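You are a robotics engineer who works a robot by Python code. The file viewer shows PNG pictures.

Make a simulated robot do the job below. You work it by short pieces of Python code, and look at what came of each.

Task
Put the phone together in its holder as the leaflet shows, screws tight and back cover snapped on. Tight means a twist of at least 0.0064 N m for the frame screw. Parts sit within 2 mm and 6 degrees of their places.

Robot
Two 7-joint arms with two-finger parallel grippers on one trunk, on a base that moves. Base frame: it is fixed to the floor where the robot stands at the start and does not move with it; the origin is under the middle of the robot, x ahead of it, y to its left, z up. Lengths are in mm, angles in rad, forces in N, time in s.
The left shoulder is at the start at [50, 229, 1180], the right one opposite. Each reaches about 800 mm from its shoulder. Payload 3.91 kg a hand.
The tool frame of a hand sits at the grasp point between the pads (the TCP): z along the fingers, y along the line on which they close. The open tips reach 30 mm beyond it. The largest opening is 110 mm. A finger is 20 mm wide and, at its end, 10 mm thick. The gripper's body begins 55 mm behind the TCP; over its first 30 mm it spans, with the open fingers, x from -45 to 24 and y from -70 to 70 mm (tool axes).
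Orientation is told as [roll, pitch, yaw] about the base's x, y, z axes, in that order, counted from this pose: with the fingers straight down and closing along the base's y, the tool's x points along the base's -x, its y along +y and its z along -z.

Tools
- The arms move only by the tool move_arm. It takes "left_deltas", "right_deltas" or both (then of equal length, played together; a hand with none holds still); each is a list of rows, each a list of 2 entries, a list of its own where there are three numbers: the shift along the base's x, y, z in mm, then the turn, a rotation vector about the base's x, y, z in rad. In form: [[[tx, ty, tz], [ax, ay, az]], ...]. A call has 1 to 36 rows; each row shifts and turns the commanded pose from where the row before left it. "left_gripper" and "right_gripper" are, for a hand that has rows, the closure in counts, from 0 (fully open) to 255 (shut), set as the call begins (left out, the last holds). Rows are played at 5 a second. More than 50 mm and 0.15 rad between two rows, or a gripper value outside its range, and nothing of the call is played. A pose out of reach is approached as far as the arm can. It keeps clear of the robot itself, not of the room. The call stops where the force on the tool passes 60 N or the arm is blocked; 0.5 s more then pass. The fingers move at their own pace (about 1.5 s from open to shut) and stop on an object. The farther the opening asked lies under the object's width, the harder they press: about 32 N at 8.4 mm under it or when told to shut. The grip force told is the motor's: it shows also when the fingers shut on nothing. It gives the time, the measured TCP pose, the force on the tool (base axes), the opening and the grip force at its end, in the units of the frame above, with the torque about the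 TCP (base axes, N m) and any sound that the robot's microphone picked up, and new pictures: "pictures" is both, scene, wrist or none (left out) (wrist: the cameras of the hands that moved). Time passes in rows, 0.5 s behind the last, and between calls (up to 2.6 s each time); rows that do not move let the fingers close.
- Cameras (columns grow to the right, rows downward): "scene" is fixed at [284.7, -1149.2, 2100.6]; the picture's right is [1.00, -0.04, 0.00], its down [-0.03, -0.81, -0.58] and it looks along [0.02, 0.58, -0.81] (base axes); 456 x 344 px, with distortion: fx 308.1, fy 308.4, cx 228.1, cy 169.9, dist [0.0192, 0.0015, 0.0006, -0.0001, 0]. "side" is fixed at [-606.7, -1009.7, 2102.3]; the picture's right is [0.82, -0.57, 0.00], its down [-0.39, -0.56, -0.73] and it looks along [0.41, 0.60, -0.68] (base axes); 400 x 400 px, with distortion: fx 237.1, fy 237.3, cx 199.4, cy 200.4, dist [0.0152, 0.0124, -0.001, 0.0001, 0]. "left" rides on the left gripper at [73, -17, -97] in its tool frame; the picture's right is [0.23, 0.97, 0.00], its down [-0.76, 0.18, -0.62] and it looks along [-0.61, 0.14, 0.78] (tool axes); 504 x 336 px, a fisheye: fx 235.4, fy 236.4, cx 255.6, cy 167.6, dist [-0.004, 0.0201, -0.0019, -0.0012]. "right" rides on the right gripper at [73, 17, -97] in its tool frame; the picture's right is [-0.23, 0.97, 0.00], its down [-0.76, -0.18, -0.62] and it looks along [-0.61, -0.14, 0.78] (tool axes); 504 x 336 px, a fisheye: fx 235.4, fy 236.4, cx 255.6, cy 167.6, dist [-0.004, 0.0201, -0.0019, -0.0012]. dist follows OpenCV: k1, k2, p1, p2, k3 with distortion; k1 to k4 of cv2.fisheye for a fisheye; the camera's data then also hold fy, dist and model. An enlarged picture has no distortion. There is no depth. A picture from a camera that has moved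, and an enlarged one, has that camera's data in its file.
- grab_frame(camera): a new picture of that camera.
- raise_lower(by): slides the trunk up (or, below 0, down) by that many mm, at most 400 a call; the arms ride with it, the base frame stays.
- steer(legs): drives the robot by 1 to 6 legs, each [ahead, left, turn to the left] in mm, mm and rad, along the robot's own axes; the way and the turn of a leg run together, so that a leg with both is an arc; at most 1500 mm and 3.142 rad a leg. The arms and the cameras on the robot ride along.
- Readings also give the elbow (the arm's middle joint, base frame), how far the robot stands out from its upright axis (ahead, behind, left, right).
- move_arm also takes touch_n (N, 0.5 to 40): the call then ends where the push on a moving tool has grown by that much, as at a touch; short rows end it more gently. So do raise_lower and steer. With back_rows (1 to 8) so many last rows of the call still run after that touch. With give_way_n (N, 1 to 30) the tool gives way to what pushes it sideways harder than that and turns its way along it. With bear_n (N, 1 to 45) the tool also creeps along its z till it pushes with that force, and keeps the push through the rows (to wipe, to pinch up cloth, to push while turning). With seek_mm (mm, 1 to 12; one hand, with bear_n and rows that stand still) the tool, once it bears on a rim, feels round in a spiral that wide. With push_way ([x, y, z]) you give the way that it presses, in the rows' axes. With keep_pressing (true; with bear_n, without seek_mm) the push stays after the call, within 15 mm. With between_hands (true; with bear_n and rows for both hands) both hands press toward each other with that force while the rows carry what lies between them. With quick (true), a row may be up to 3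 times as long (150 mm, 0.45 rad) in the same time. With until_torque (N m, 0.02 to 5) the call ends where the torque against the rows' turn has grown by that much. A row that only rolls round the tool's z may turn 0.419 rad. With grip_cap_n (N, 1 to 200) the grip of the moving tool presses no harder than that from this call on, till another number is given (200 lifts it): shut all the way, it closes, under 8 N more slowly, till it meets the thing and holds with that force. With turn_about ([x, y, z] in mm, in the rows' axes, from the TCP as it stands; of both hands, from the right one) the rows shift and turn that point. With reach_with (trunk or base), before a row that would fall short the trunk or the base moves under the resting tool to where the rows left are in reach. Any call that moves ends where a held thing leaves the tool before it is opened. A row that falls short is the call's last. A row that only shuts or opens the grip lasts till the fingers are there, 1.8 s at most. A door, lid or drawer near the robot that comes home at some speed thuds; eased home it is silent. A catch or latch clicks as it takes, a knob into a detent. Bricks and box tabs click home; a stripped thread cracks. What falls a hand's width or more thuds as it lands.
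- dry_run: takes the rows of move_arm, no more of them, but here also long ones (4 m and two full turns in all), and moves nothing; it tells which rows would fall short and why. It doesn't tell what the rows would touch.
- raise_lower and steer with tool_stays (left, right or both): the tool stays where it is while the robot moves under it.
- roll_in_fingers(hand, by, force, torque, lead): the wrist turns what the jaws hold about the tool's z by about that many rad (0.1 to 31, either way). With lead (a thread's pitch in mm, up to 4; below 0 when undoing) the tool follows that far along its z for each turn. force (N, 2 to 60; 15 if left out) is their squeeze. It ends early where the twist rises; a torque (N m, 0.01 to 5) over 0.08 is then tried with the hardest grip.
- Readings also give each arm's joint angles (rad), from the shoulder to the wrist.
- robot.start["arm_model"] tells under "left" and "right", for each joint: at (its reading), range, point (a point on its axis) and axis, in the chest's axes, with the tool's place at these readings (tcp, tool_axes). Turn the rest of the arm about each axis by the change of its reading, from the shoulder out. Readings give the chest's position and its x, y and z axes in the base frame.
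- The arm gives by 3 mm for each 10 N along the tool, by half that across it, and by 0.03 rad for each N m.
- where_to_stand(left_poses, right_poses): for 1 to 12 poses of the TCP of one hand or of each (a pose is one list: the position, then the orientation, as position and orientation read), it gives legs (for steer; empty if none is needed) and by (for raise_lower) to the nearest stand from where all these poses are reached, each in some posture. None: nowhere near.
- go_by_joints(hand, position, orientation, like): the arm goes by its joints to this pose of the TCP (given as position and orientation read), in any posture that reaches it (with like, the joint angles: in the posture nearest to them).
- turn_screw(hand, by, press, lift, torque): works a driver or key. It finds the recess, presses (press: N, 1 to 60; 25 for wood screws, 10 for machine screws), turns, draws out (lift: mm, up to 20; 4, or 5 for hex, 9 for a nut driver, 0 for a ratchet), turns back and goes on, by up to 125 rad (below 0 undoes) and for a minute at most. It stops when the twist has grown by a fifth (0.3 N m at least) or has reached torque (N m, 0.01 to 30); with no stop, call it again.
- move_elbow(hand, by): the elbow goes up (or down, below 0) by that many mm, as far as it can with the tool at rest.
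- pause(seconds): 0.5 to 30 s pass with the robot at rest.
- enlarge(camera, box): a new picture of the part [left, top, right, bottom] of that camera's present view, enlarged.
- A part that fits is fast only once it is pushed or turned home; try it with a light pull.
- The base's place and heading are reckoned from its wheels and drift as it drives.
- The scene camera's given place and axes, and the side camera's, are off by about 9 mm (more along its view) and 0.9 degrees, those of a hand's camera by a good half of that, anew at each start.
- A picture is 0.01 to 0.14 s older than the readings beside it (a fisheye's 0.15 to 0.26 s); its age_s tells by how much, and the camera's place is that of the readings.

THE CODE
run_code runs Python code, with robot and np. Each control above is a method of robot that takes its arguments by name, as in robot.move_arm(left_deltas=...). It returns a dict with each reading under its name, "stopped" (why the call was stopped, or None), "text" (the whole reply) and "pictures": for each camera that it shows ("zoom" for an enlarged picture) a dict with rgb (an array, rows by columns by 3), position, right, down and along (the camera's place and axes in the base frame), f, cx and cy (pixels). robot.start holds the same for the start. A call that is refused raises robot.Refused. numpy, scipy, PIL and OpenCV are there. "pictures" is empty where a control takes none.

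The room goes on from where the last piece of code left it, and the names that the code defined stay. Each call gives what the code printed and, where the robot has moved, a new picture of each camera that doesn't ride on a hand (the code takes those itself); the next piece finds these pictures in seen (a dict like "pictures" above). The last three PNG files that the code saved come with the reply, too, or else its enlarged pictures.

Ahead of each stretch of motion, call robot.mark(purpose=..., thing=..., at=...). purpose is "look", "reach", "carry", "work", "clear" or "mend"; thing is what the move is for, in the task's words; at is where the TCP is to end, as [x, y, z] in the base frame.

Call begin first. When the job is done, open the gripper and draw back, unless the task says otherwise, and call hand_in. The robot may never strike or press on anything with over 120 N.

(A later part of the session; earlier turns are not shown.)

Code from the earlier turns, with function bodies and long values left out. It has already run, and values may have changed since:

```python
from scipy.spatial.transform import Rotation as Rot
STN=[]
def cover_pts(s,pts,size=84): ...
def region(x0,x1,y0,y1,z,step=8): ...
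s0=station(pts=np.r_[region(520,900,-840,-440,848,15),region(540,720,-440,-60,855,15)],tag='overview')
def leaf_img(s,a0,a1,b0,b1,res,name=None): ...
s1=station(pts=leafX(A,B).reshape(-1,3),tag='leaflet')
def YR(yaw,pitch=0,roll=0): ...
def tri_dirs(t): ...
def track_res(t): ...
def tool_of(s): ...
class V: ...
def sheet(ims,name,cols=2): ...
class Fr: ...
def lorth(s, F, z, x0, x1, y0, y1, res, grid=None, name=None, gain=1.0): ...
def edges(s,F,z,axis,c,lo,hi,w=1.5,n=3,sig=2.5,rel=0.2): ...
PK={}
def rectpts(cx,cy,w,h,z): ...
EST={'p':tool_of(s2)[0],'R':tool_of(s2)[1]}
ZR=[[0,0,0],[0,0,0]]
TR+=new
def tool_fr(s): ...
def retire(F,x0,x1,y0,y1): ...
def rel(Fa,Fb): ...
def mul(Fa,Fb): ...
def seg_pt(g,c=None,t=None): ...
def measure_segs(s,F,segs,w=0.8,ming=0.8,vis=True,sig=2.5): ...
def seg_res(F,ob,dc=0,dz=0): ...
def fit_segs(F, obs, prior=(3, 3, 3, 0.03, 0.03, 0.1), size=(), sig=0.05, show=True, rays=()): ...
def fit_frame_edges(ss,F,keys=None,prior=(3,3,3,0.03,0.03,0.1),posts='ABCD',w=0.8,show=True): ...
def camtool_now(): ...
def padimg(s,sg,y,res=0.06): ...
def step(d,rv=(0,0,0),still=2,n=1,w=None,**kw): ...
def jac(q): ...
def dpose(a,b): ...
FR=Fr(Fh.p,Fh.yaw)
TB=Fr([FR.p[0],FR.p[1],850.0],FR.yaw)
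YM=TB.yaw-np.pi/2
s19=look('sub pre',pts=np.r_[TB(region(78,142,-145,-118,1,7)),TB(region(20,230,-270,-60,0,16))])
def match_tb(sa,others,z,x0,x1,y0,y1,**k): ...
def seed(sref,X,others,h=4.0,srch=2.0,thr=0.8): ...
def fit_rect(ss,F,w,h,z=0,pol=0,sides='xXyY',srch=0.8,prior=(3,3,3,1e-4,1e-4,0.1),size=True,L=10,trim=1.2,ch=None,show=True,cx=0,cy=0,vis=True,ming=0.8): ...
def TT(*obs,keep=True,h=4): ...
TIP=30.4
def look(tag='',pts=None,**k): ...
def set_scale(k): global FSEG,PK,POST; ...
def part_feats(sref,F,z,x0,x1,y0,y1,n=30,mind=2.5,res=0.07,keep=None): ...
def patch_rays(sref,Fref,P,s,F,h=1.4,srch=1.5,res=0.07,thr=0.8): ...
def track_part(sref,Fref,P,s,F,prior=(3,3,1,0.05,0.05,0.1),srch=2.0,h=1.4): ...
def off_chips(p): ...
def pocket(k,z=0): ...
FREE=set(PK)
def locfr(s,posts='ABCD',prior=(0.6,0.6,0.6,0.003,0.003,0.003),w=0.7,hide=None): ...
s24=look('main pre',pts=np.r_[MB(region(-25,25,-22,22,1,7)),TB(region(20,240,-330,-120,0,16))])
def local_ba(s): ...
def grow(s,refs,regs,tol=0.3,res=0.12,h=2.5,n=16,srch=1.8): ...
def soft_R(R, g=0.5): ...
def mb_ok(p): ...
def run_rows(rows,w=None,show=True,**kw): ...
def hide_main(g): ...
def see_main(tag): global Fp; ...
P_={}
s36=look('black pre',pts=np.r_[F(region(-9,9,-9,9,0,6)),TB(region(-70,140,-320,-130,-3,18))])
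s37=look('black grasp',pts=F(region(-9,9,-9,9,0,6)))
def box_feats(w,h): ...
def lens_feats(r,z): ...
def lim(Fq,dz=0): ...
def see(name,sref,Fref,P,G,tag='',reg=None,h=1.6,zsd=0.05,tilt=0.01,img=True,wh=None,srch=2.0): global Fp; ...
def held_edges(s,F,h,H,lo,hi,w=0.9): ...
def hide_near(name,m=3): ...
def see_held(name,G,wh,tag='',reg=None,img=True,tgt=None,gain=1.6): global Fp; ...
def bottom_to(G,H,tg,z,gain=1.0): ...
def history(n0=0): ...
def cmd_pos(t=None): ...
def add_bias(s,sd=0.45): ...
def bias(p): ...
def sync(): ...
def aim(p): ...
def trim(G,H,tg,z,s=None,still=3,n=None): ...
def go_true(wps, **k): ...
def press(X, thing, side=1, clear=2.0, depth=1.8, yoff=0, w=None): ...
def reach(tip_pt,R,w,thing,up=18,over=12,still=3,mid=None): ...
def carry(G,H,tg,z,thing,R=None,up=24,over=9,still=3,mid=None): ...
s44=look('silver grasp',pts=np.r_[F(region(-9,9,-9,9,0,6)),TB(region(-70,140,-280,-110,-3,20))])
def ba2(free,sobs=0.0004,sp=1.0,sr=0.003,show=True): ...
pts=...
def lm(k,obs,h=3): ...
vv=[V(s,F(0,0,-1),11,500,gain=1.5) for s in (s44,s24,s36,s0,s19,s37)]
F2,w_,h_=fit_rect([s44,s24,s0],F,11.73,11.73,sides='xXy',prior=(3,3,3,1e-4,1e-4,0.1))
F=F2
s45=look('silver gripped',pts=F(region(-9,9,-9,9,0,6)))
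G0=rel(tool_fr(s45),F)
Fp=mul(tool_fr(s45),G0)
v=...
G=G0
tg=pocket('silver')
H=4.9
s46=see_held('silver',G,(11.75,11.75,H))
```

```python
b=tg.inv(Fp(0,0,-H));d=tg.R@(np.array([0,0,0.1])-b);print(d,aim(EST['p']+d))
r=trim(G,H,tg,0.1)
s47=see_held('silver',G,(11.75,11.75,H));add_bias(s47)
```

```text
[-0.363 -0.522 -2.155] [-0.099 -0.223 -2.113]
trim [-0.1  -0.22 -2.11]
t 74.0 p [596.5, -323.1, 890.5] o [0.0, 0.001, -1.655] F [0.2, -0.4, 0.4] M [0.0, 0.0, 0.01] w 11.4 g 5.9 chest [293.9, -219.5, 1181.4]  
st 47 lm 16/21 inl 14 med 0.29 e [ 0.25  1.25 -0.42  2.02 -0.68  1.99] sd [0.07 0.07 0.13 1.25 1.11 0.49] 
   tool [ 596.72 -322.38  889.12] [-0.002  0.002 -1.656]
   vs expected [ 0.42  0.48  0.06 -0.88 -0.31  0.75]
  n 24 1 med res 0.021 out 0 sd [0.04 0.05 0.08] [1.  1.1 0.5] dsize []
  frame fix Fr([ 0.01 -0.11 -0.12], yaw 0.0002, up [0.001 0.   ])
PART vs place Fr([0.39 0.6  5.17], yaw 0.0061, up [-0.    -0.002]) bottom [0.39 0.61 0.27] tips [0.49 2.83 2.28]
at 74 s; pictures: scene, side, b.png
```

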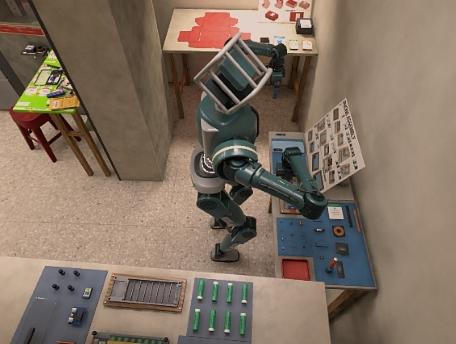

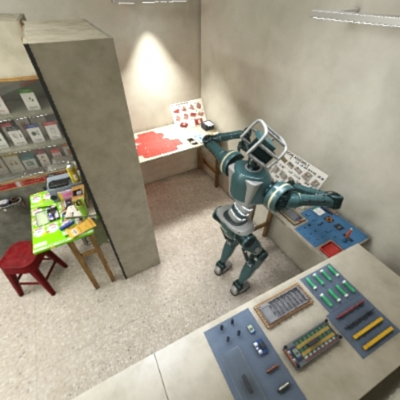

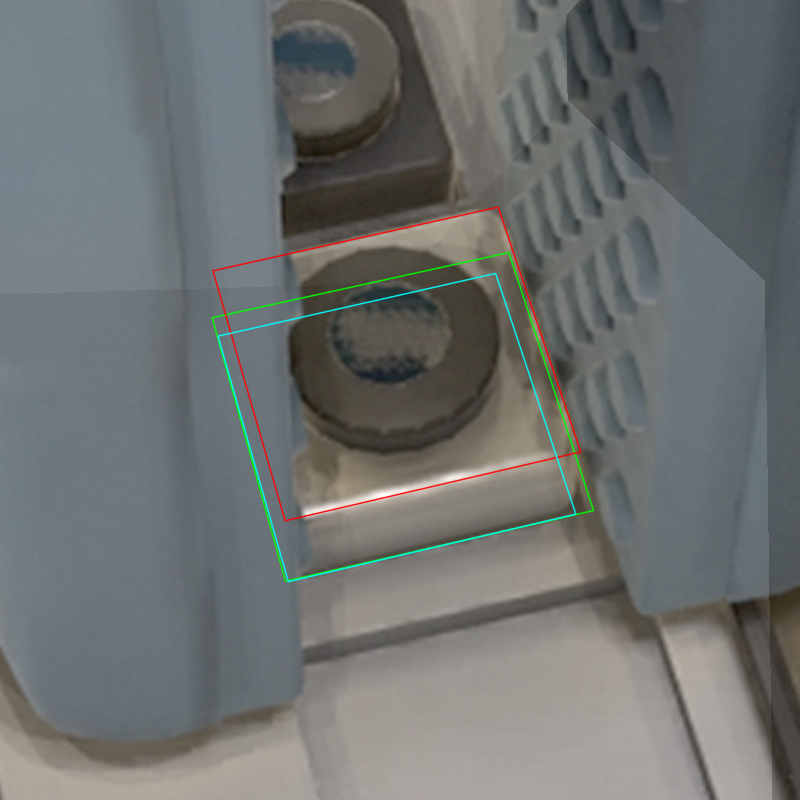

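```python
r=step([0,0,0],[-0.014,0.009,0],still=3)
s48=see_held('silver',G,(11.75,11.75,H))
```

```text
t 74.9 p [596.3, -322.8, 890.4] o [-0.006, -0.015, -1.657] F [0.3, 0.1, 0.5] M [-0.02, -0.02, 0.01] w 11.4 g 6.4 chest [293.9, -219.5, 1181.4]  
st 48 lm 17/22 inl 15 med 0.40 e [-0.2   1.35 -0.1   1.01 -0.17  0.44] sd [0.06 0.07 0.12 1.26 1.04 0.48] 
   tool [ 596.45 -322.16  888.94] [-0.009 -0.012 -1.656]
   vs expected [-0.24  0.11 -0.29 -0.16 -0.11 -0.  ]
  n 24 1 med res 0.020 out 0 sd [0.04 0.05 0.08] [1.  1.1 0.5] dsize []
  frame fix Fr([ 0.05 -0.13 -0.16], yaw 0.0001, up [ 0.001 -0.001])
PART vs place Fr([-0.11  0.43  5.01], yaw 0.0060, up [0.007 0.014]) bottom [-0.15  0.35  0.11] tips [-0.04  2.61  2.08]
at 75 s; pictures: scene, side, b.png
```

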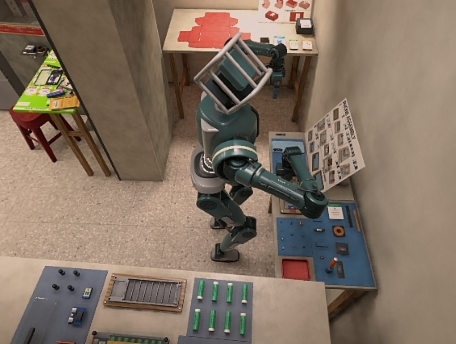

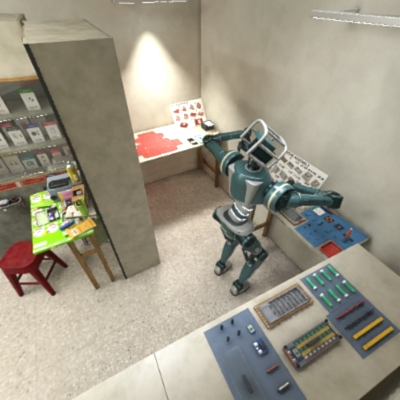

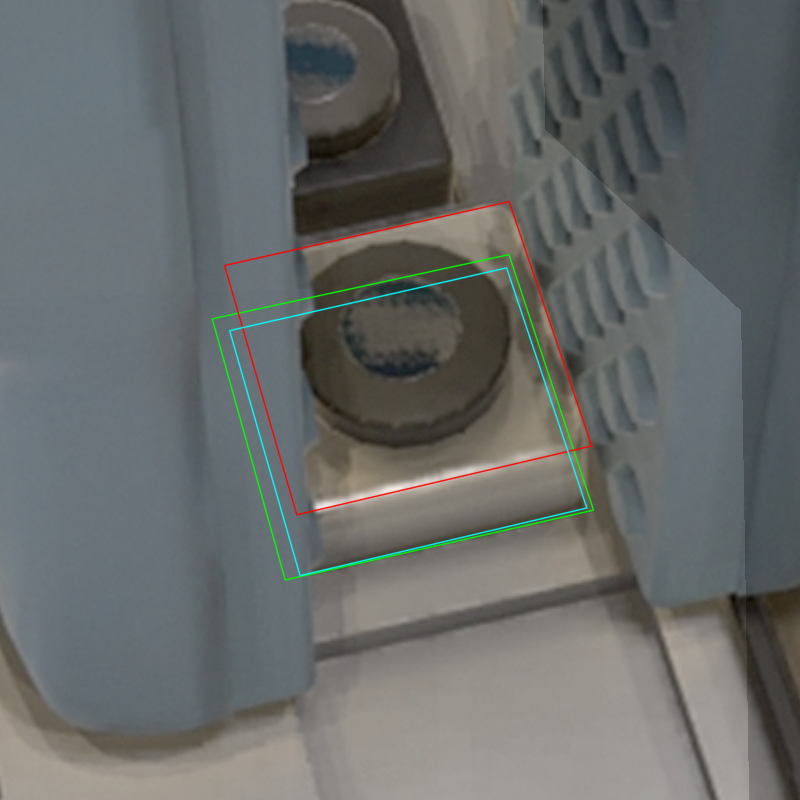

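```python
robot.mark(purpose='clear',thing='silver camera',at=EST['p'].round(1).tolist())
r=run_rows([ZR]*2,w=16.5)
s49=see_held('silver',G,(11.75,11.75,H),img=False)
Fq=Fr(tg(0,0,H-1.2),tg.yaw)
v=V(s49,tg(0,0,1),14,800,gain=1.6).line(FR(rectpts(*PK['silver'],0)),(0,255,0)).line(Fq(rectpts(0,0,11.75,11.75,0)))
sheet([v],'b.png');print(held_edges(s49,Fq,11.75,3.7,-5,0))
```

```text
t 75.7 p [596.3, -322.8, 890.4] o [-0.006, -0.015, -1.657] F [0.2, -0.2, 0.7] M [0.02, 0.0, -0.01] w 16.7 g 0.0 chest [293.8, -219.5, 1181.4]  
st 49 lm 16/21 inl 14 med 0.46 e [-0.25  1.32 -0.13  1.07 -0.37  0.59] sd [0.07 0.07 0.13 1.26 1.09 0.5 ] 
   tool [ 596.41 -322.09  889.01] [-0.008 -0.012 -1.656]
   vs expected [ 0.   -0.11 -0.02  1.33  0.19  0.38]
  n 24 1 med res 0.022 out 0 sd [0.04 0.05 0.1 ] [1.  1.  0.5] dsize []
  frame fix Fr([ 0.01 -0.12 -0.16], yaw -0.0002, up [ 0.    -0.001])
PART vs place Fr([-0.14  0.47  5.09], yaw 0.0066, up [0.007 0.014]) bottom [-0.17  0.4   0.19] tips [-0.06  2.66  2.16]
([(-5.11, 7.7)], [(6.31, 7.5), (6.61, -5.3)], [(5.8, -1.4), (6.01, -1.5), (6.33, 2.6)])
at 76 s; pictures: scene, side, t.png, b.png
```

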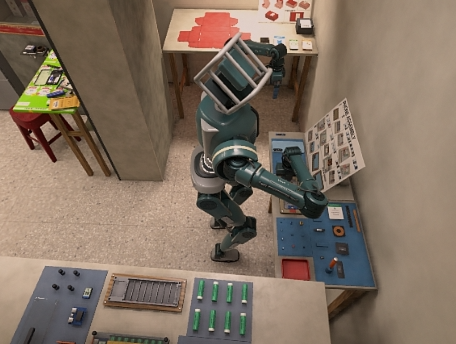

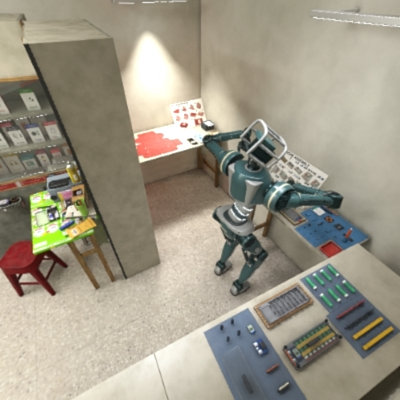

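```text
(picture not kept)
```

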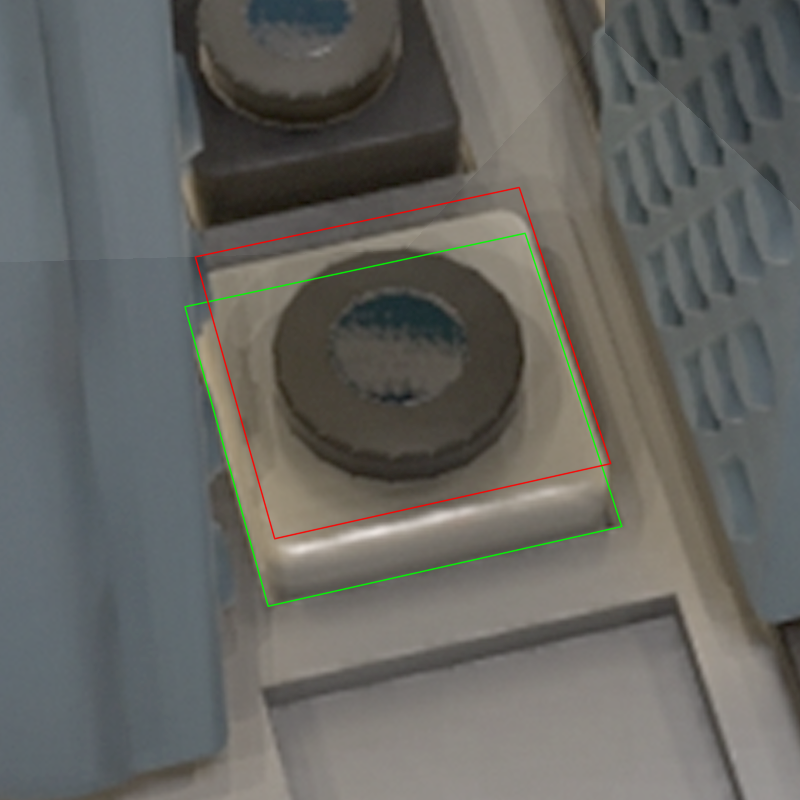

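```python
Fg,w_,h_=fit_rect([s44,s24,s0,s19],P_['gold'][0],13.7,13.7,prior=(3,3,3,1e-4,1e-4,0.1));print(Fg,w_,h_,TB.inv(Fg.p))
vv=[V(s,Fg(0,0,-2),13,500,gain=1.5).line(Fg(rectpts(0,0,w_,h_,0))).line(Fg(rectpts(0,0,w_,h_,-5.2)),(0,255,255)) for s in (s44,s24,s19)]
sheet(vv,'a.png',3)
r=press(tg(0,0,4.5),'silver camera',yoff=-2.5)
```

```text
n 29 0 med res 0.033 out 5 sd [0.02 0.02 0.04] [0.1 0.1 4.4] dsize [0.02 0.  ]
Fr([ 640.63 -536.51  853.4 ], yaw -0.0843, up [-0.  0.]) 13.64 13.53 [  35.445 -150.712    3.091]
t 76.8 p [584.5, -320.7, 893.7] o [-0.007, -0.016, -1.656] F [0.2, -0.9, 5.2] M [-0.01, -0.07, 0.0] w 16.4 g 0.0 chest [293.6, -219.4, 1181.4]  ['heard: snap']
at 77 s; pictures: scene, side, a.png
```

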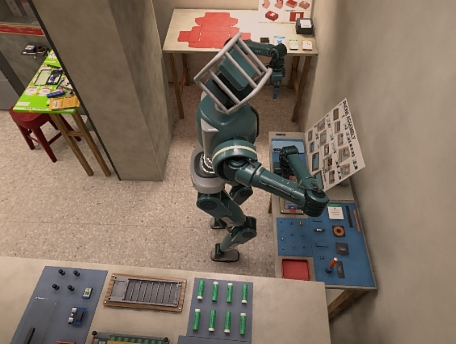

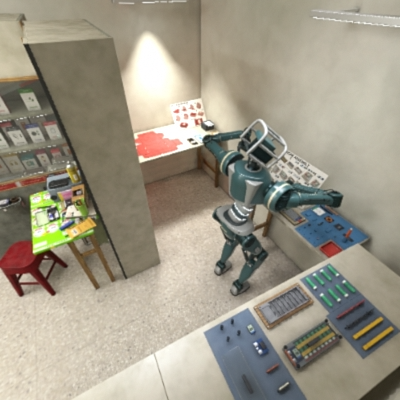

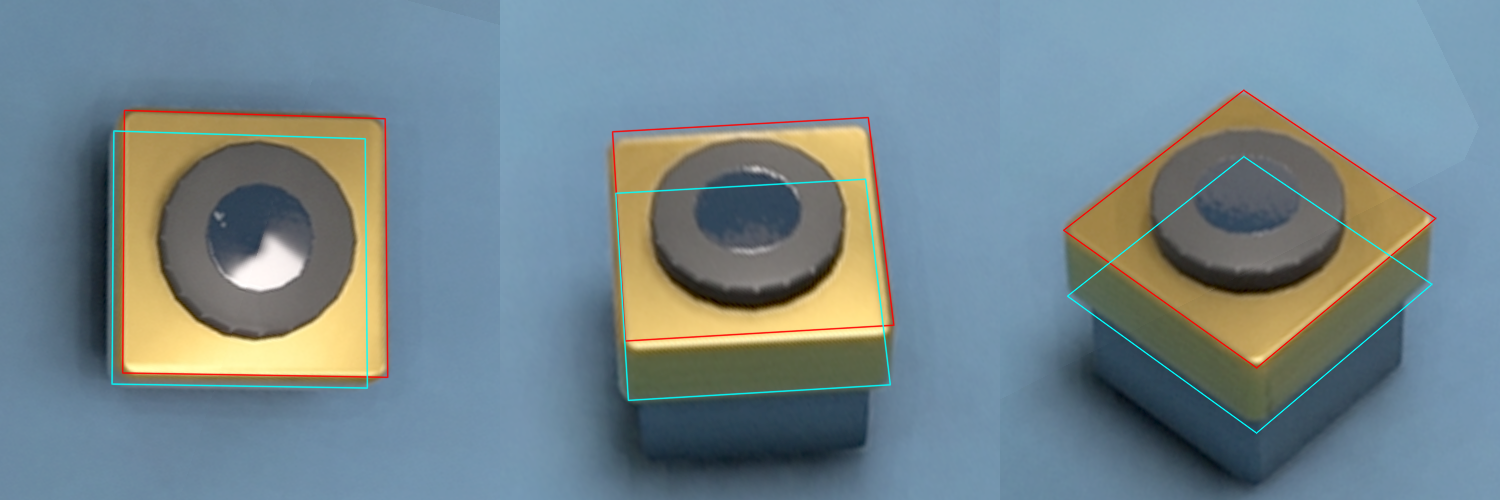

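```python
FREE.discard('silver');sync()
F=Fg
r=reach(F(0,2.3,-3.4),YR(YM),20,'gold camera')
s50=look('gold grasp',pts=F(region(-10,10,-10,10,0,6)))
cover_pts(s50,[TB(*p)+o for p in pts.values() for o in([6,6,0],[-6,6,0],[6,-6,0],[-6,-6,0])])
print('tips',F.inv(tool_fr(s50)(0,0,TIP)).round(2))
v=V(s50,F(0,0,-2),16,800,gain=1.5).line(F(rectpts(0,0,13.7,13.7,0))).line(F(rectpts(0,0,13.7,13.7,-5.0)),(0,255,255))
sheet([v],'a.png')
```

```text
t 79.6 p [638.5, -532.3, 881.5] o [-0.001, -0.004, -1.657] F [-0.1, 0.5, -0.7] M [0.0, 0.01, -0.02] w 19.4 g 0.0 chest [293.8, -219.5, 1181.3]  
st 50 lm 24/42 inl 22 med 1.16 e [ 0.37 -1.32 -1.13  3.04 -1.1   3.09] sd [0.06 0.04 0.07 0.69 0.63 0.29] 
   tool [ 639.86 -533.65  880.26] [ 0.     0.001 -1.656]
   vs expected [-0.96  0.57 -0.13  0.77 -0.15  0.69]
tips [-1.    2.81 -3.53]
at 80 s; pictures: scene, side, a.png
```

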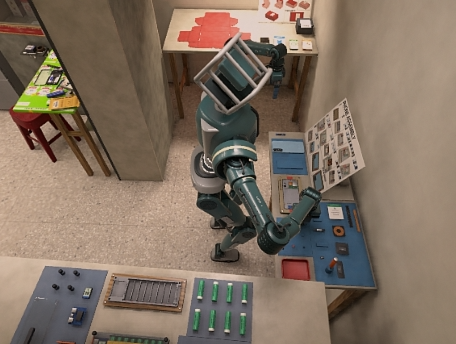

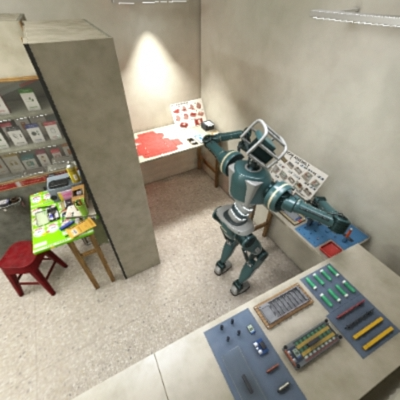

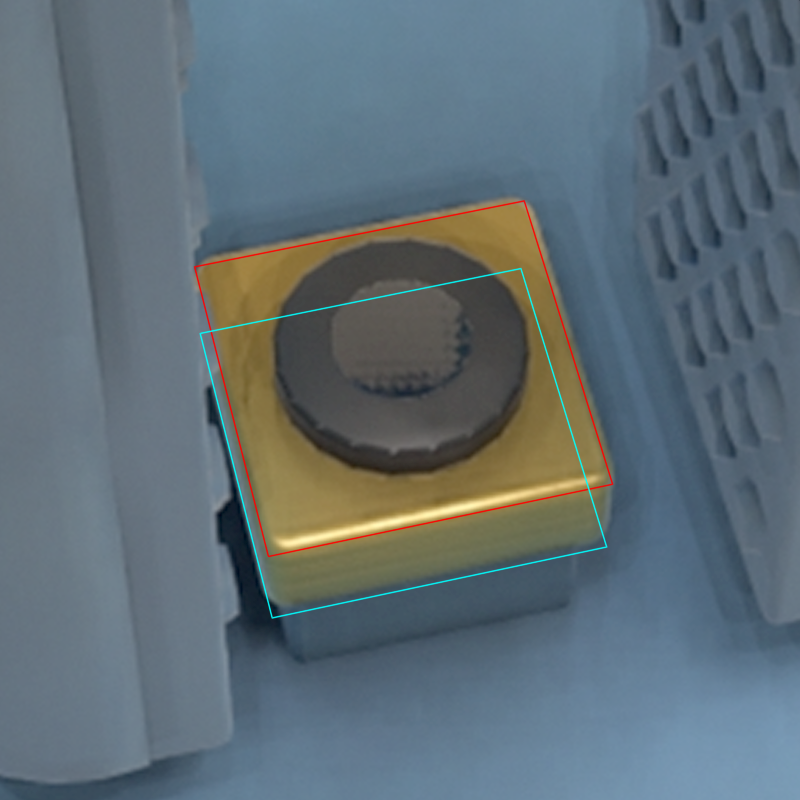

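```python
MAT=[19,20,21,24,25,36,37,44,45,50]
for _ in range(3): print(ba2(MAT,show=_==2,sp=2.0,sr=0.004))
for i in MAT: 
    s=STN[i];p,R=tool_of(s);print(i,(p-s['tcp'][0]).round(2),(Rot.from_matrix(R@s['tcp'][1].T).as_rotvec()*1e3).round(1))
for t in TR:
    if 50 in t and len(t)>1: print(TB.inv(tri_dirs(t)).round(1),list(t),round(track_res(t)[1],2))
Fg,w_,h_=fit_rect([s44,s24,s0,s19,s50],Fg,13.7,13.7,prior=(3,3,3,1e-4,1e-4,0.1));print(Fg,w_,h_,TB.inv(Fg.p))
vv=[V(s,Fg(0,0,-2),13,500,gain=1.5).line(Fg(rectpts(0,0,w_,h_,0))).line(Fg(rectpts(0,0,w_,h_,-4.8)),(0,255,255)) for s in (s44,s24,s19,s50,s0,STN[20])]
sheet(vv,'a.png',3)
```

```text
0
0
  st 19 n 34 med 0.33 moved [0. 0. 0.]
  st 20 n 29 med 0.27 moved [0. 0. 0.]
  st 21 n 25 med 0.23 moved [0. 0. 0.]
  st 24 n 39 med 0.32 moved [-0. -0. -0.]
  st 25 n 27 med 0.28 moved [-0. -0. -0.]
  st 36 n 27 med 0.24 moved [-0. -0. -0.]
  st 37 n 22 med 0.25 moved [-0. -0. -0.]
  st 44 n 25 med 0.51 moved [-0. -0. -0.]
  st 45 n 23 med 0.49 moved [-0. -0. -0.]
  st 50 n 22 med 0.69 moved [-0.  0.  0.]
0
19 [ 1.21 -0.52 -2.7 ] [ 3.4 -2.7  1.1]
20 [ 1.24 -1.7  -2.75] [ 4.2 -2.8  2.1]
21 [ 0.94 -1.76 -1.68] [ 4.3 -2.8  1.3]
24 [ 0.8  -1.32 -0.16] [-0.1  2.7  1.6]
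25 [ 1.66 -1.92 -1.12] [-1.5  1.8  0.7]
36 [ 0.83 -2.26 -1.66] [4.  2.7 1.7]
37 [ 0.28 -2.81 -1.78] [2.1 1.1 1.5]
44 [-0.12 -2.87 -2.29] [ 1.2  1.6 -1.3]
45 [ 0.93 -2.22 -2.08] [ 1.6  2.6 -1.4]
50 [ 1.42 -1.38 -1.13] [ 4.1 -0.9  1. ]
[ 101.1 -178.2    1.8] [0, 1, 24, 25, 44, 45, 50] 0.23
[183.7 -92.3   2.9] [0, 1, 19, 20, 21, 50] 0.17
[ 121.3 -178.3    1.5] [0, 1, 44, 45, 50] 0.18
[ 210.6 -271.5    0.2] [0, 1, 24, 25, 36, 37, 44, 50] 0.14
[ 211.4 -259.6    0.1] [0, 1, 24, 25, 36, 37, 44, 45, 50] 0.18
[196.6 -92.7   3.3] [19, 0, 20, 21, 22, 23, 50] 0.1
[189.  -92.6   3.3] [19, 0, 20, 21, 22, 23, 50] 0.09
[ 191.9 -100.4    3.3] [19, 0, 20, 21, 22, 23, 50] 0.11
[ 200.4 -102.2    3.3] [19, 0, 20, 21, 22, 23, 50] 0.13
[ 185.2 -102.5    3.3] [19, 0, 20, 21, 22, 23, 50] 0.11
[ 189.8 -173.1   -0.9] [19, 0, 1, 20, 21, 22, 23, 24, 25, 44, 45, 50] 0.46
[ 205.8 -196.9   -1.1] [19, 0, 1, 20, 21, 22, 23, 24, 25, 44, 50] 0.37
[ 205.9 -172.9   -0.8] [19, 0, 1, 20, 21, 22, 23, 24, 25, 44, 45, 50] 0.34
[ 13.7 -87.2   4.9] [19, 0, 20, 21, 50] 0.35
[-13.9 -99.4   5.1] [19, 0, 1, 20, 21, 50] 0.09
[-45.8 -97.2   4. ] [19, 0, 20, 21, 50] 0.16
[ 100.3 -184.3    2.1] [19, 0, 1, 44, 45, 50] 0.13
[ -75.3 -121.1   -9.4] [0, 19, 2, 20, 21, 44, 45, 50] 0.24
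[ 121.5 -184.3    2.2] [24, 0, 25, 45, 50] 0.27
[ 188.6 -194.3   -0.9] [24, 0, 36, 50] 0.09
[ 206.6 -187.    -0.7] [24, 0, 19, 25, 50] 0.08
[ 212.6 -171.4   -0.6] [24, 19, 44, 45, 50] 0.06
  n 31 0 med res 0.043 out 2 sd [0.02 0.02 0.04] [0.1 0.1 4.4] dsize [ 0. -0.]
Fr([ 640.58 -536.54  853.43], yaw -0.0824, up [-0.  0.]) 13.66 13.51 [  35.401 -150.741    3.123]
at 80 s; pictures: a.png
```

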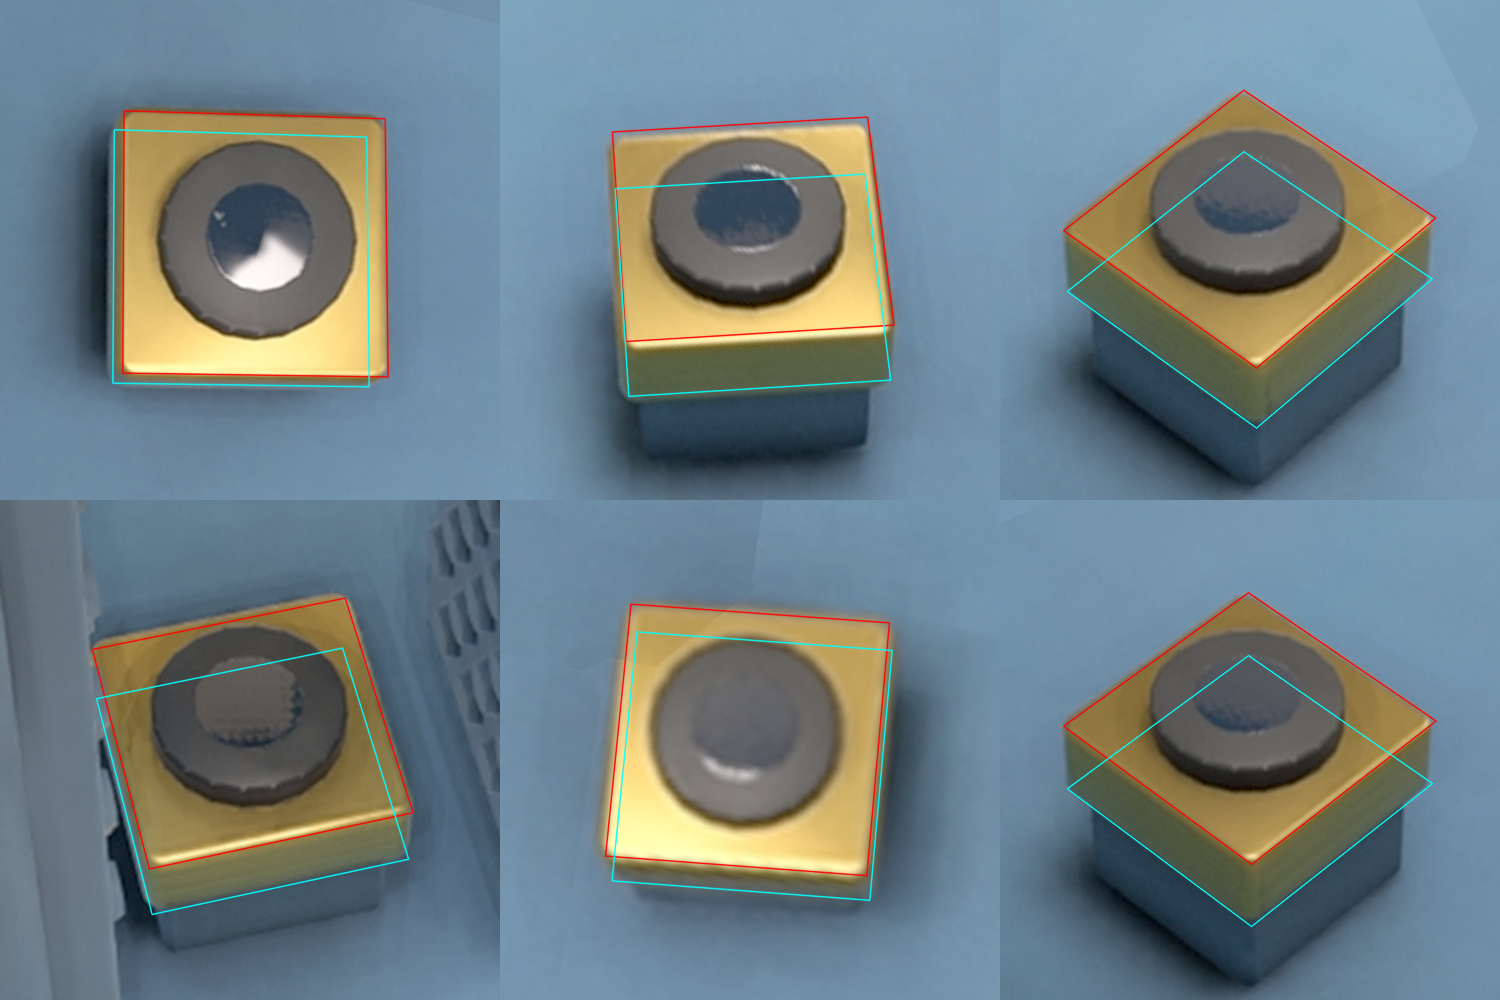

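```python
Fg,w_,h_=fit_rect([s44,s50],Fg,13.7,13.7,prior=(3,3,3,1e-4,1e-4,0.1));print(Fg,w_,h_,TB.inv(Fg.p))
print(held_edges(s50,Fg,13.7,4.8,-5,5),edges(s44,Fg,0,1,-6.85,-5,5),edges(s44,Fg,0,1,6.85,-5,5))
F=Fg;EST['p'],EST['R']=tool_of(s50);add_bias(s50)
retire(F,-9,9,-9,9)
r=run_rows([[[0.7,0,0],[0,0,0]],ZR,ZR],w=11.9)
s51=look('gold gripped',pts=F(region(-9,9,-9,9,0,6)))
G0=rel(tool_fr(s51),F);G0.p[1]=-0.1
Fp=mul(tool_fr(s51),G0)
v=V(s51,F(0,0,-1),15,800,gain=1.5).line(Fp(rectpts(0,0,13.7,13.7,0))).line(Fp(rectpts(0,0,13.7,13.7,-4.8)),(0,255,255))
sheet([v],'a.png');print(G0)
print(held_edges(s51,Fp,13.7,4.8,-6,-1))
```

```text
n 12 0 med res 0.012 out 2 sd [0.03 0.04 0.12] [0.1 0.1 6.6] dsize [ 0.01 -0.  ]
Fr([ 640.79 -536.35  854.54], yaw -0.0814, up [-0.  0.]) 13.48 13.35 [  35.593 -150.535    4.233]
([(-6.98, -1.6), (-6.7, 6.7), (-6.45, -3.0)], [(6.68, 16.1), (7.0, -16.4)], [(6.05, 0.6), (6.31, -0.7), (6.9, -2.2)]) [(-6.91, -5.8), (-6.66, 7.4)] [(6.67, -23.3)]
t 80.6 p [640.8, -531.9, 881.7] o [-0.001, -0.004, -1.657] F [0.4, -0.4, -1.0] M [0.01, 0.0, 0.01] w 13.4 g 4.2 chest [293.9, -219.4, 1181.3]  
st 51 lm 23/39 inl 23 med 1.00 e [ 0.99 -0.89 -0.82  3.09 -3.1   0.84] sd [0.05 0.04 0.07 0.64 0.6  0.27] 
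   tool [ 640.85 -533.74  880.45] [ 0.     0.    -1.656]
   vs expected [ 0.23 -0.06  0.08  0.01 -0.67 -0.17]
Fr([-2.61 -0.1  25.91], yaw 1.5669, up [0. 0.])
([(-6.42, -1.6), (-6.15, 6.5)], [(7.34, 13.5), (7.65, -12.5)], [(6.47, -0.7), (6.76, 0.5), (7.53, -2.5)])
at 81 s; pictures: scene, side, a.png
```

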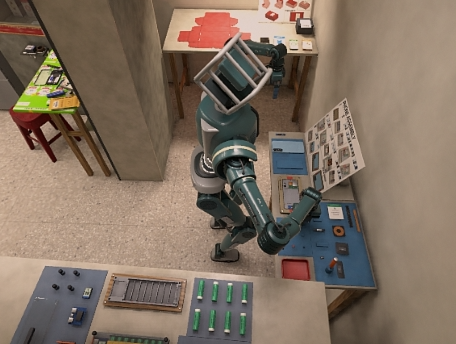

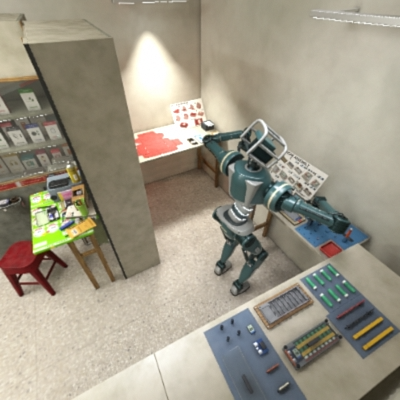

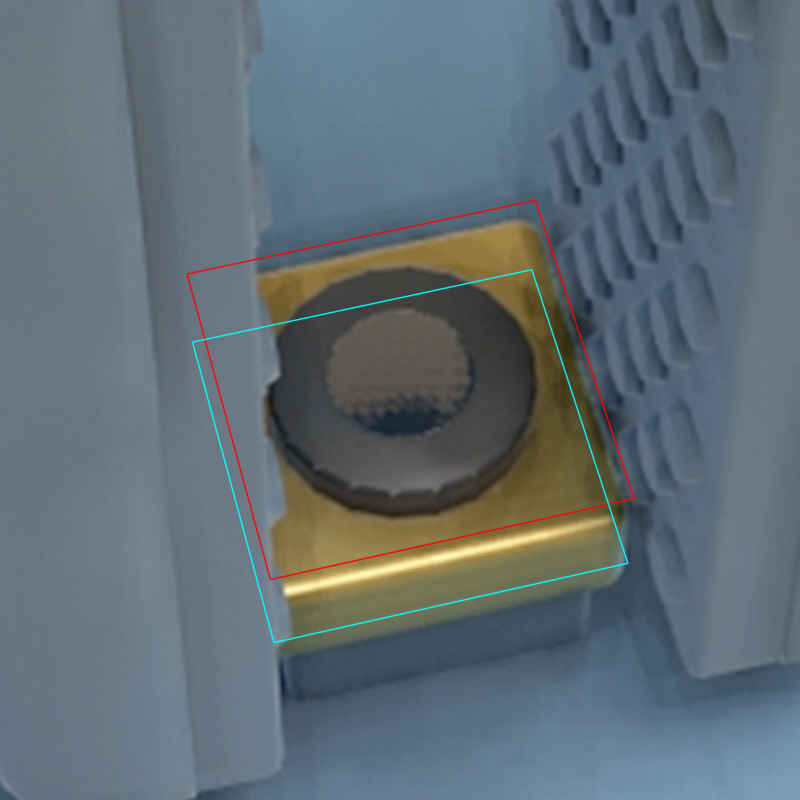

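```python
Fg=Fr(TB(35.45,-150.7,3.1),-0.083)
for s in (s50,s51):
    print(s['id'],'mat line',edges(s,Fg,-12.2,1,5.5,-5,0,2),'base',edges(s,Fg,-5,1,6.85,-5,0,1.2),'top',held_edges(s,Fg,13.7,4.8,-6,-1,1.2)[:2])
ims=[lorth(s,Fg,0,-10,10,-10,16,0.04,grid=5,gain=1.5) for s in (s50,s51)]
sheet(ims,'a.png')
print(s50['full']['age_s'],s51['full']['age_s'])
```

```text
50 mat line [(5.07, -0.8), (5.37, 2.0), (5.76, 0.7)] base [(5.77, -0.6), (6.34, -2.0)] top ([(-7.55, -1.4), (-7.27, 6.4), (-7.04, -3.1)], [(6.22, 13.7), (6.53, -13.6)])
51 mat line [(5.43, 1.7), (5.78, 0.7), (6.98, 0.6)] base [(5.93, -0.7), (6.2, 0.6), (6.99, -2.6)] top ([(-7.0, -1.6), (-6.74, 6.5), (-6.51, -3.1)], [(6.88, 14.2), (7.2, -13.5)])
0.227 0.232
at 81 s; pictures: a.png
```

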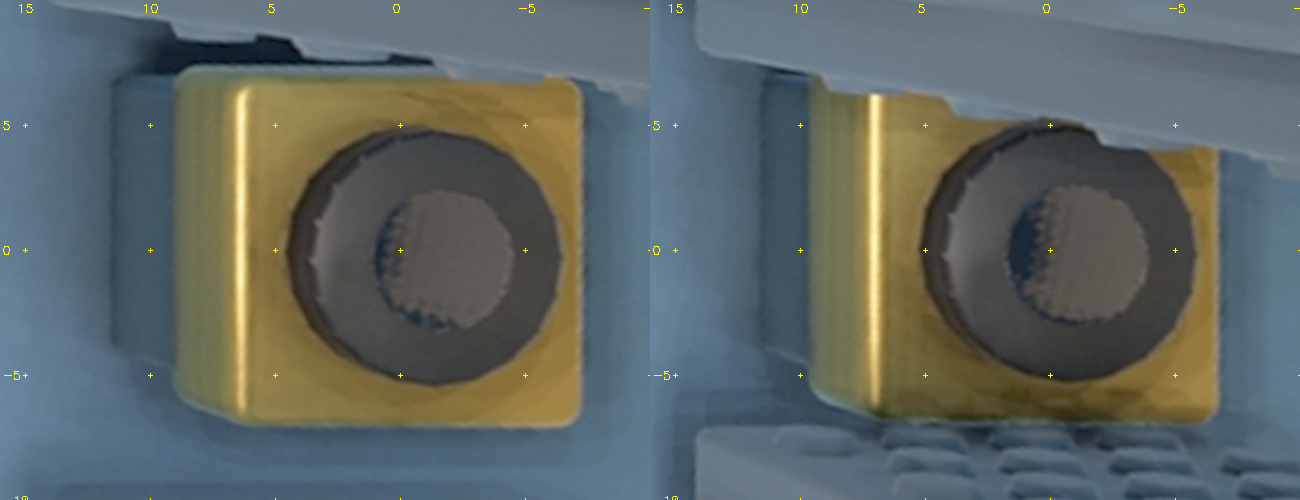

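```python
F=Fr(TB(35.45,-150.73,2.65),-0.083);G=rel(tool_fr(s51),F);G.p[1]=-0.1;H=4.7;print(G)
Fp=mul(tool_fr(s51),G);print(held_edges(s51,Fp,13.7,H,-6,-1),edges(s51,Fp,0,0,-6.85,-5,5), 'silver',edges(s45,mul(tool_fr(s45),rel(tool_fr(s45),P_['silver'][0])),0,0,-5.87,-4,4))
add_bias(s51);sync();tg=pocket('gold')
r=carry(G,H,tg,2.2,'gold camera')
s52=see_held('gold',G,(13.7,13.7,H));add_bias(s52)
print(held_edges(s52,Fp,13.7,H,-6,-1))
```

```text
Fr([-2.81 -0.1  27.49], yaw 1.5684, up [0. 0.])
([(-7.27, -1.5), (-7.0, 6.5), (-6.77, -3.1)], [(6.67, 14.1), (6.98, -13.4)], [(6.16, 0.5), (6.39, -0.5), (6.94, -2.3)]) [(-7.94, -3.8), (-6.98, 1.7), (-6.77, -3.1)] silver [(-6.4, -2.7), (-5.45, -3.3), (-4.53, 4.1)]
t 83.7 p [597.0, -305.7, 891.6] o [-0.001, -0.004, -1.657] F [-0.3, -0.5, 0.4] M [-0.01, 0.0, -0.02] w 13.4 g 4.4 chest [293.8, -219.5, 1182.2]  
st 52 lm 11/14 inl 8 med 0.64 e [-0.91  0.44 -0.47 -2.14 -0.64  2.42] sd [0.09 0.18 0.37 2.42 2.57 1.12] 
   tool [ 597.3  -305.64  890.92] [-0.002 -0.005 -1.658]
   vs expected [-0.41 -0.02 -0.02 -5.28  2.74 -1.48]
  n 16 1 med res 0.022 out 0 sd [0.06 0.08 0.13] [1.1 1.2 0.8] dsize []
  frame fix Fr([ 0.15 -0.3  -0.  ], yaw 0.0008, up [0.001 0.001])
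PART vs place Fr([-0.57  0.1   6.97], yaw 0.0004, up [0.001 0.004]) bottom [-0.57  0.08  2.27] tips [-0.47  2.89  4.05]
([(-7.32, -1.8), (-7.0, 5.8), (-6.74, -2.6)], [(6.63, 6.8), (6.93, -4.4), (7.22, -2.5)], [(7.0, -4.3)])
at 84 s; pictures: scene, side, b.png
```

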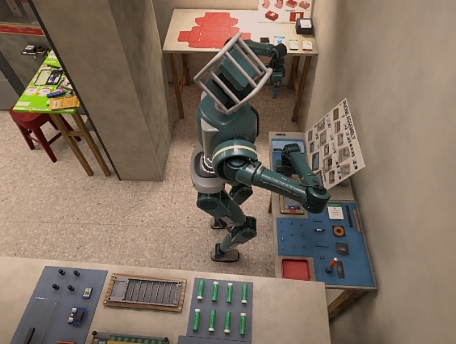

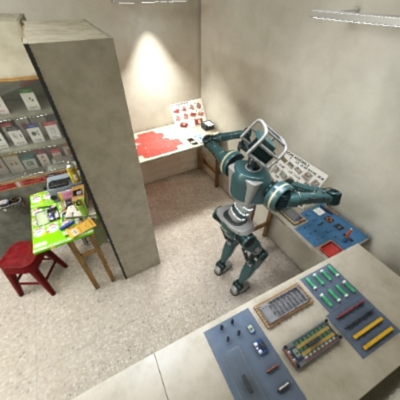

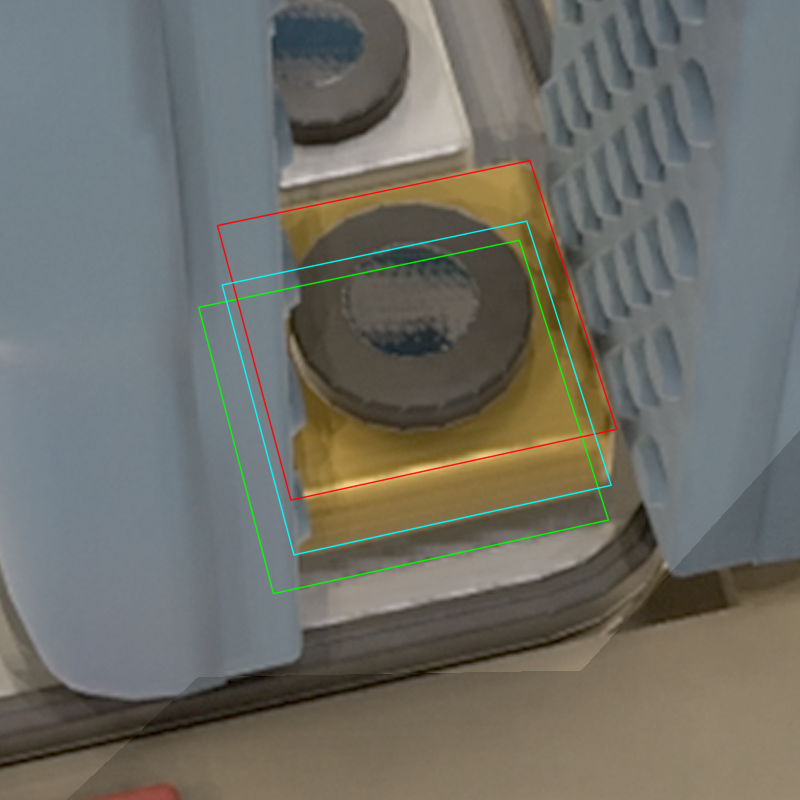

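```python
r=step([0,0,-2.1],[0,-0.015,0],still=3)
s53=see_held('gold',G,(13.7,13.7,H));add_bias(s53)
```

```text
t 84.6 p [598.3, -304.9, 890.3] o [0.009, -0.004, -1.658] F [0.0, 0.2, -0.5] M [0.0, 0.01, 0.05] w 13.4 g 4.0 chest [293.8, -219.5, 1182.2]  
st 53 lm 11/14 inl 8 med 0.54 e [-0.61  1.03 -1.87 -1.07  0.92  1.62] sd [0.09 0.18 0.36 2.41 2.53 1.11] 
   tool [ 597.86 -305.58  888.83] [ 0.008 -0.004 -1.657]
   vs expected [ 0.66 -0.22 -0.07 -1.1   6.    1.97]
  n 14 1 med res 0.021 out 0 sd [0.06 0.09 0.13] [1.1 1.1 0.8] dsize []
  frame fix Fr([ 0.09 -0.21 -0.02], yaw 0.0008, up [0.001 0.001])
PART vs place Fr([0.33 0.15 4.86], yaw 0.0015, up [-0.008  0.004]) bottom [0.37 0.13 0.16] tips [0.45 2.95 1.94]
at 85 s; pictures: scene, side, b.png
```

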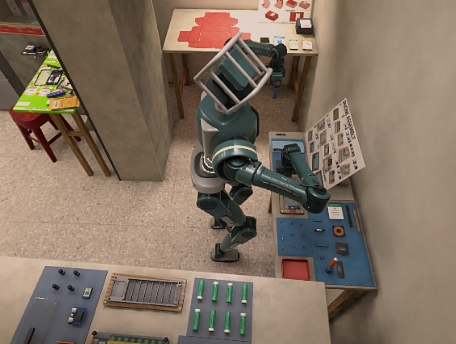

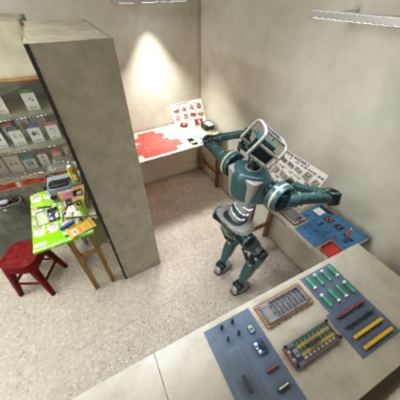

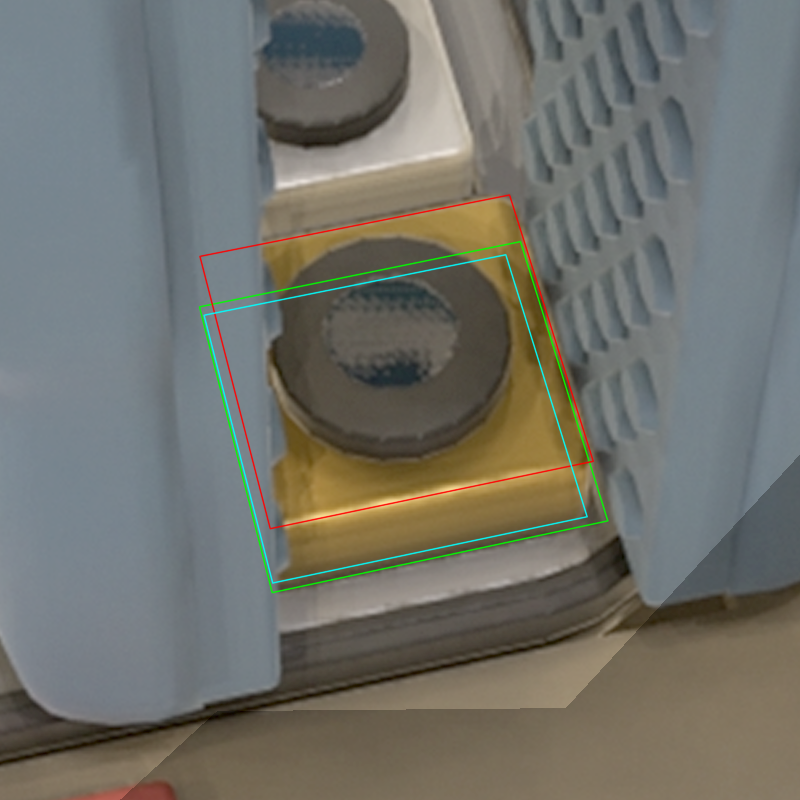

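```python
robot.mark(purpose='clear',thing='gold camera',at=EST['p'].round(1).tolist())
r=run_rows([ZR]*2,w=19.4)
s54=see_held('gold',G,(13.7,13.7,H),img=False)
Fq=Fr(tg(0,0,H-1.2),tg.yaw)
v=V(s54,tg(0,0,1),15,800,gain=1.6).line(FR(rectpts(*PK['gold'],0)),(0,255,0)).line(Fq(rectpts(0,0,13.7,13.7,0)))
sheet([v],'b.png');print(held_edges(s54,Fq,13.7,3.5,-5,0),edges(s54,Fq,0,0,-6.85,-5,5))
```

```text
t 85.4 p [598.3, -304.9, 890.3] o [0.009, -0.004, -1.658] F [0.3, -0.5, -0.4] M [-0.05, -0.03, 0.02] w 19.8 g 0.0 chest [293.8, -219.5, 1182.2]  
st 54 lm 13/16 inl 10 med 0.45 e [-0.6   1.04 -1.86 -1.5   1.05  1.65] sd [0.07 0.08 0.14 2.05 1.19 0.58] 
   tool [ 597.87 -305.57  888.84] [ 0.008 -0.005 -1.657]
   vs expected [ 0.04 -0.2  -0.05 -1.32  1.03  0.81]
  n 12 1 med res 0.025 out 0 sd [0.07 0.1  0.14] [1.1 1.2 0.8] dsize []
  frame fix Fr([ 0.07 -0.14  0.1 ], yaw 0.0008, up [0.001 0.001])
PART vs place Fr([0.35 0.08 4.76], yaw 0.0016, up [-0.008  0.004]) bottom [0.39 0.06 0.06] tips [0.48 2.87 1.85]
([(-6.8, 5.8), (-6.56, -2.5)], [(6.7, 8.4), (7.0, -5.8), (7.29, -3.8)], [(7.41, 7.1)]) [(-8.28, 2.5), (-7.01, 8.6), (-6.77, -2.6)]
at 85 s; pictures: scene, side, t.png, b.png
```

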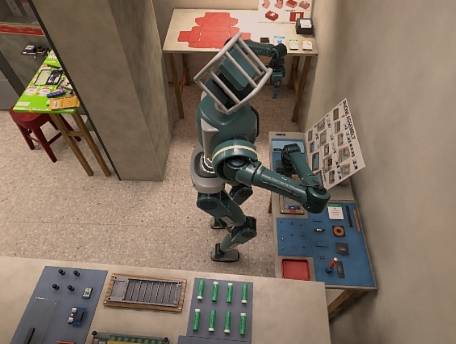

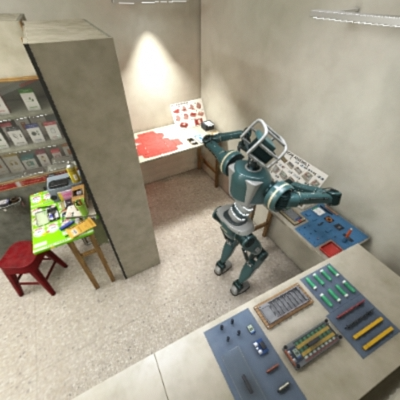

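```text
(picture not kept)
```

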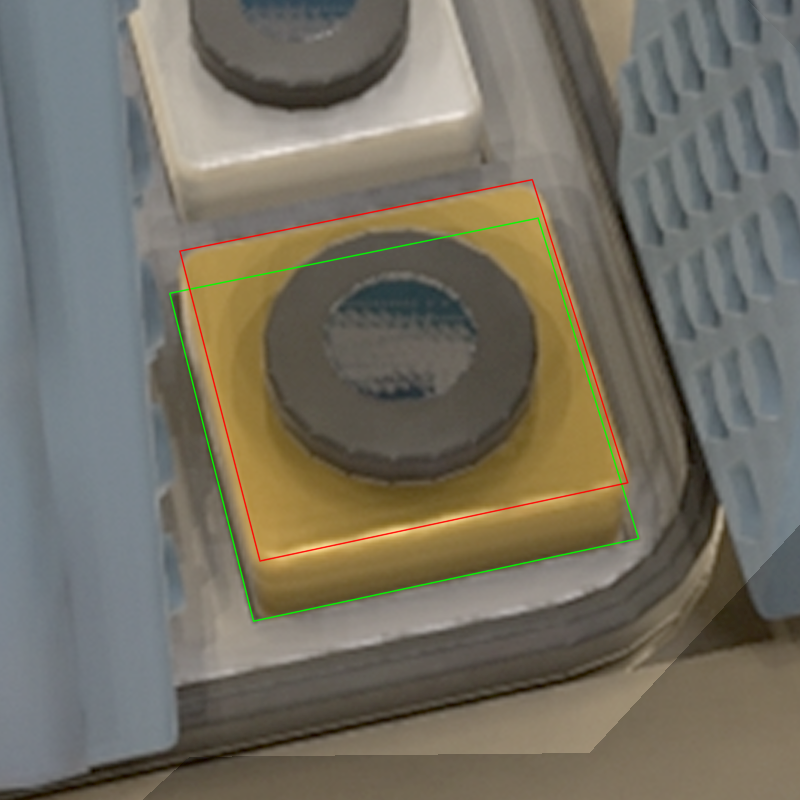

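```python
r=press(tg(0,0,4.8),'gold camera',yoff=-2.5)
im=leaf_img(s1,0,410,0,300,0.25,'a.png');print(im.shape)
```

```text
t 86.5 p [583.5, -306.4, 891.6] o [0.012, -0.005, -1.658] F [-0.6, -0.8, 7.6] M [-0.01, -0.09, 0.0] w 19.8 g 0.1 chest [293.5, -218.7, 1182.6]  ['heard: snap']
(1200, 1640, 3)
at 87 s; pictures: scene, side, a.png
```

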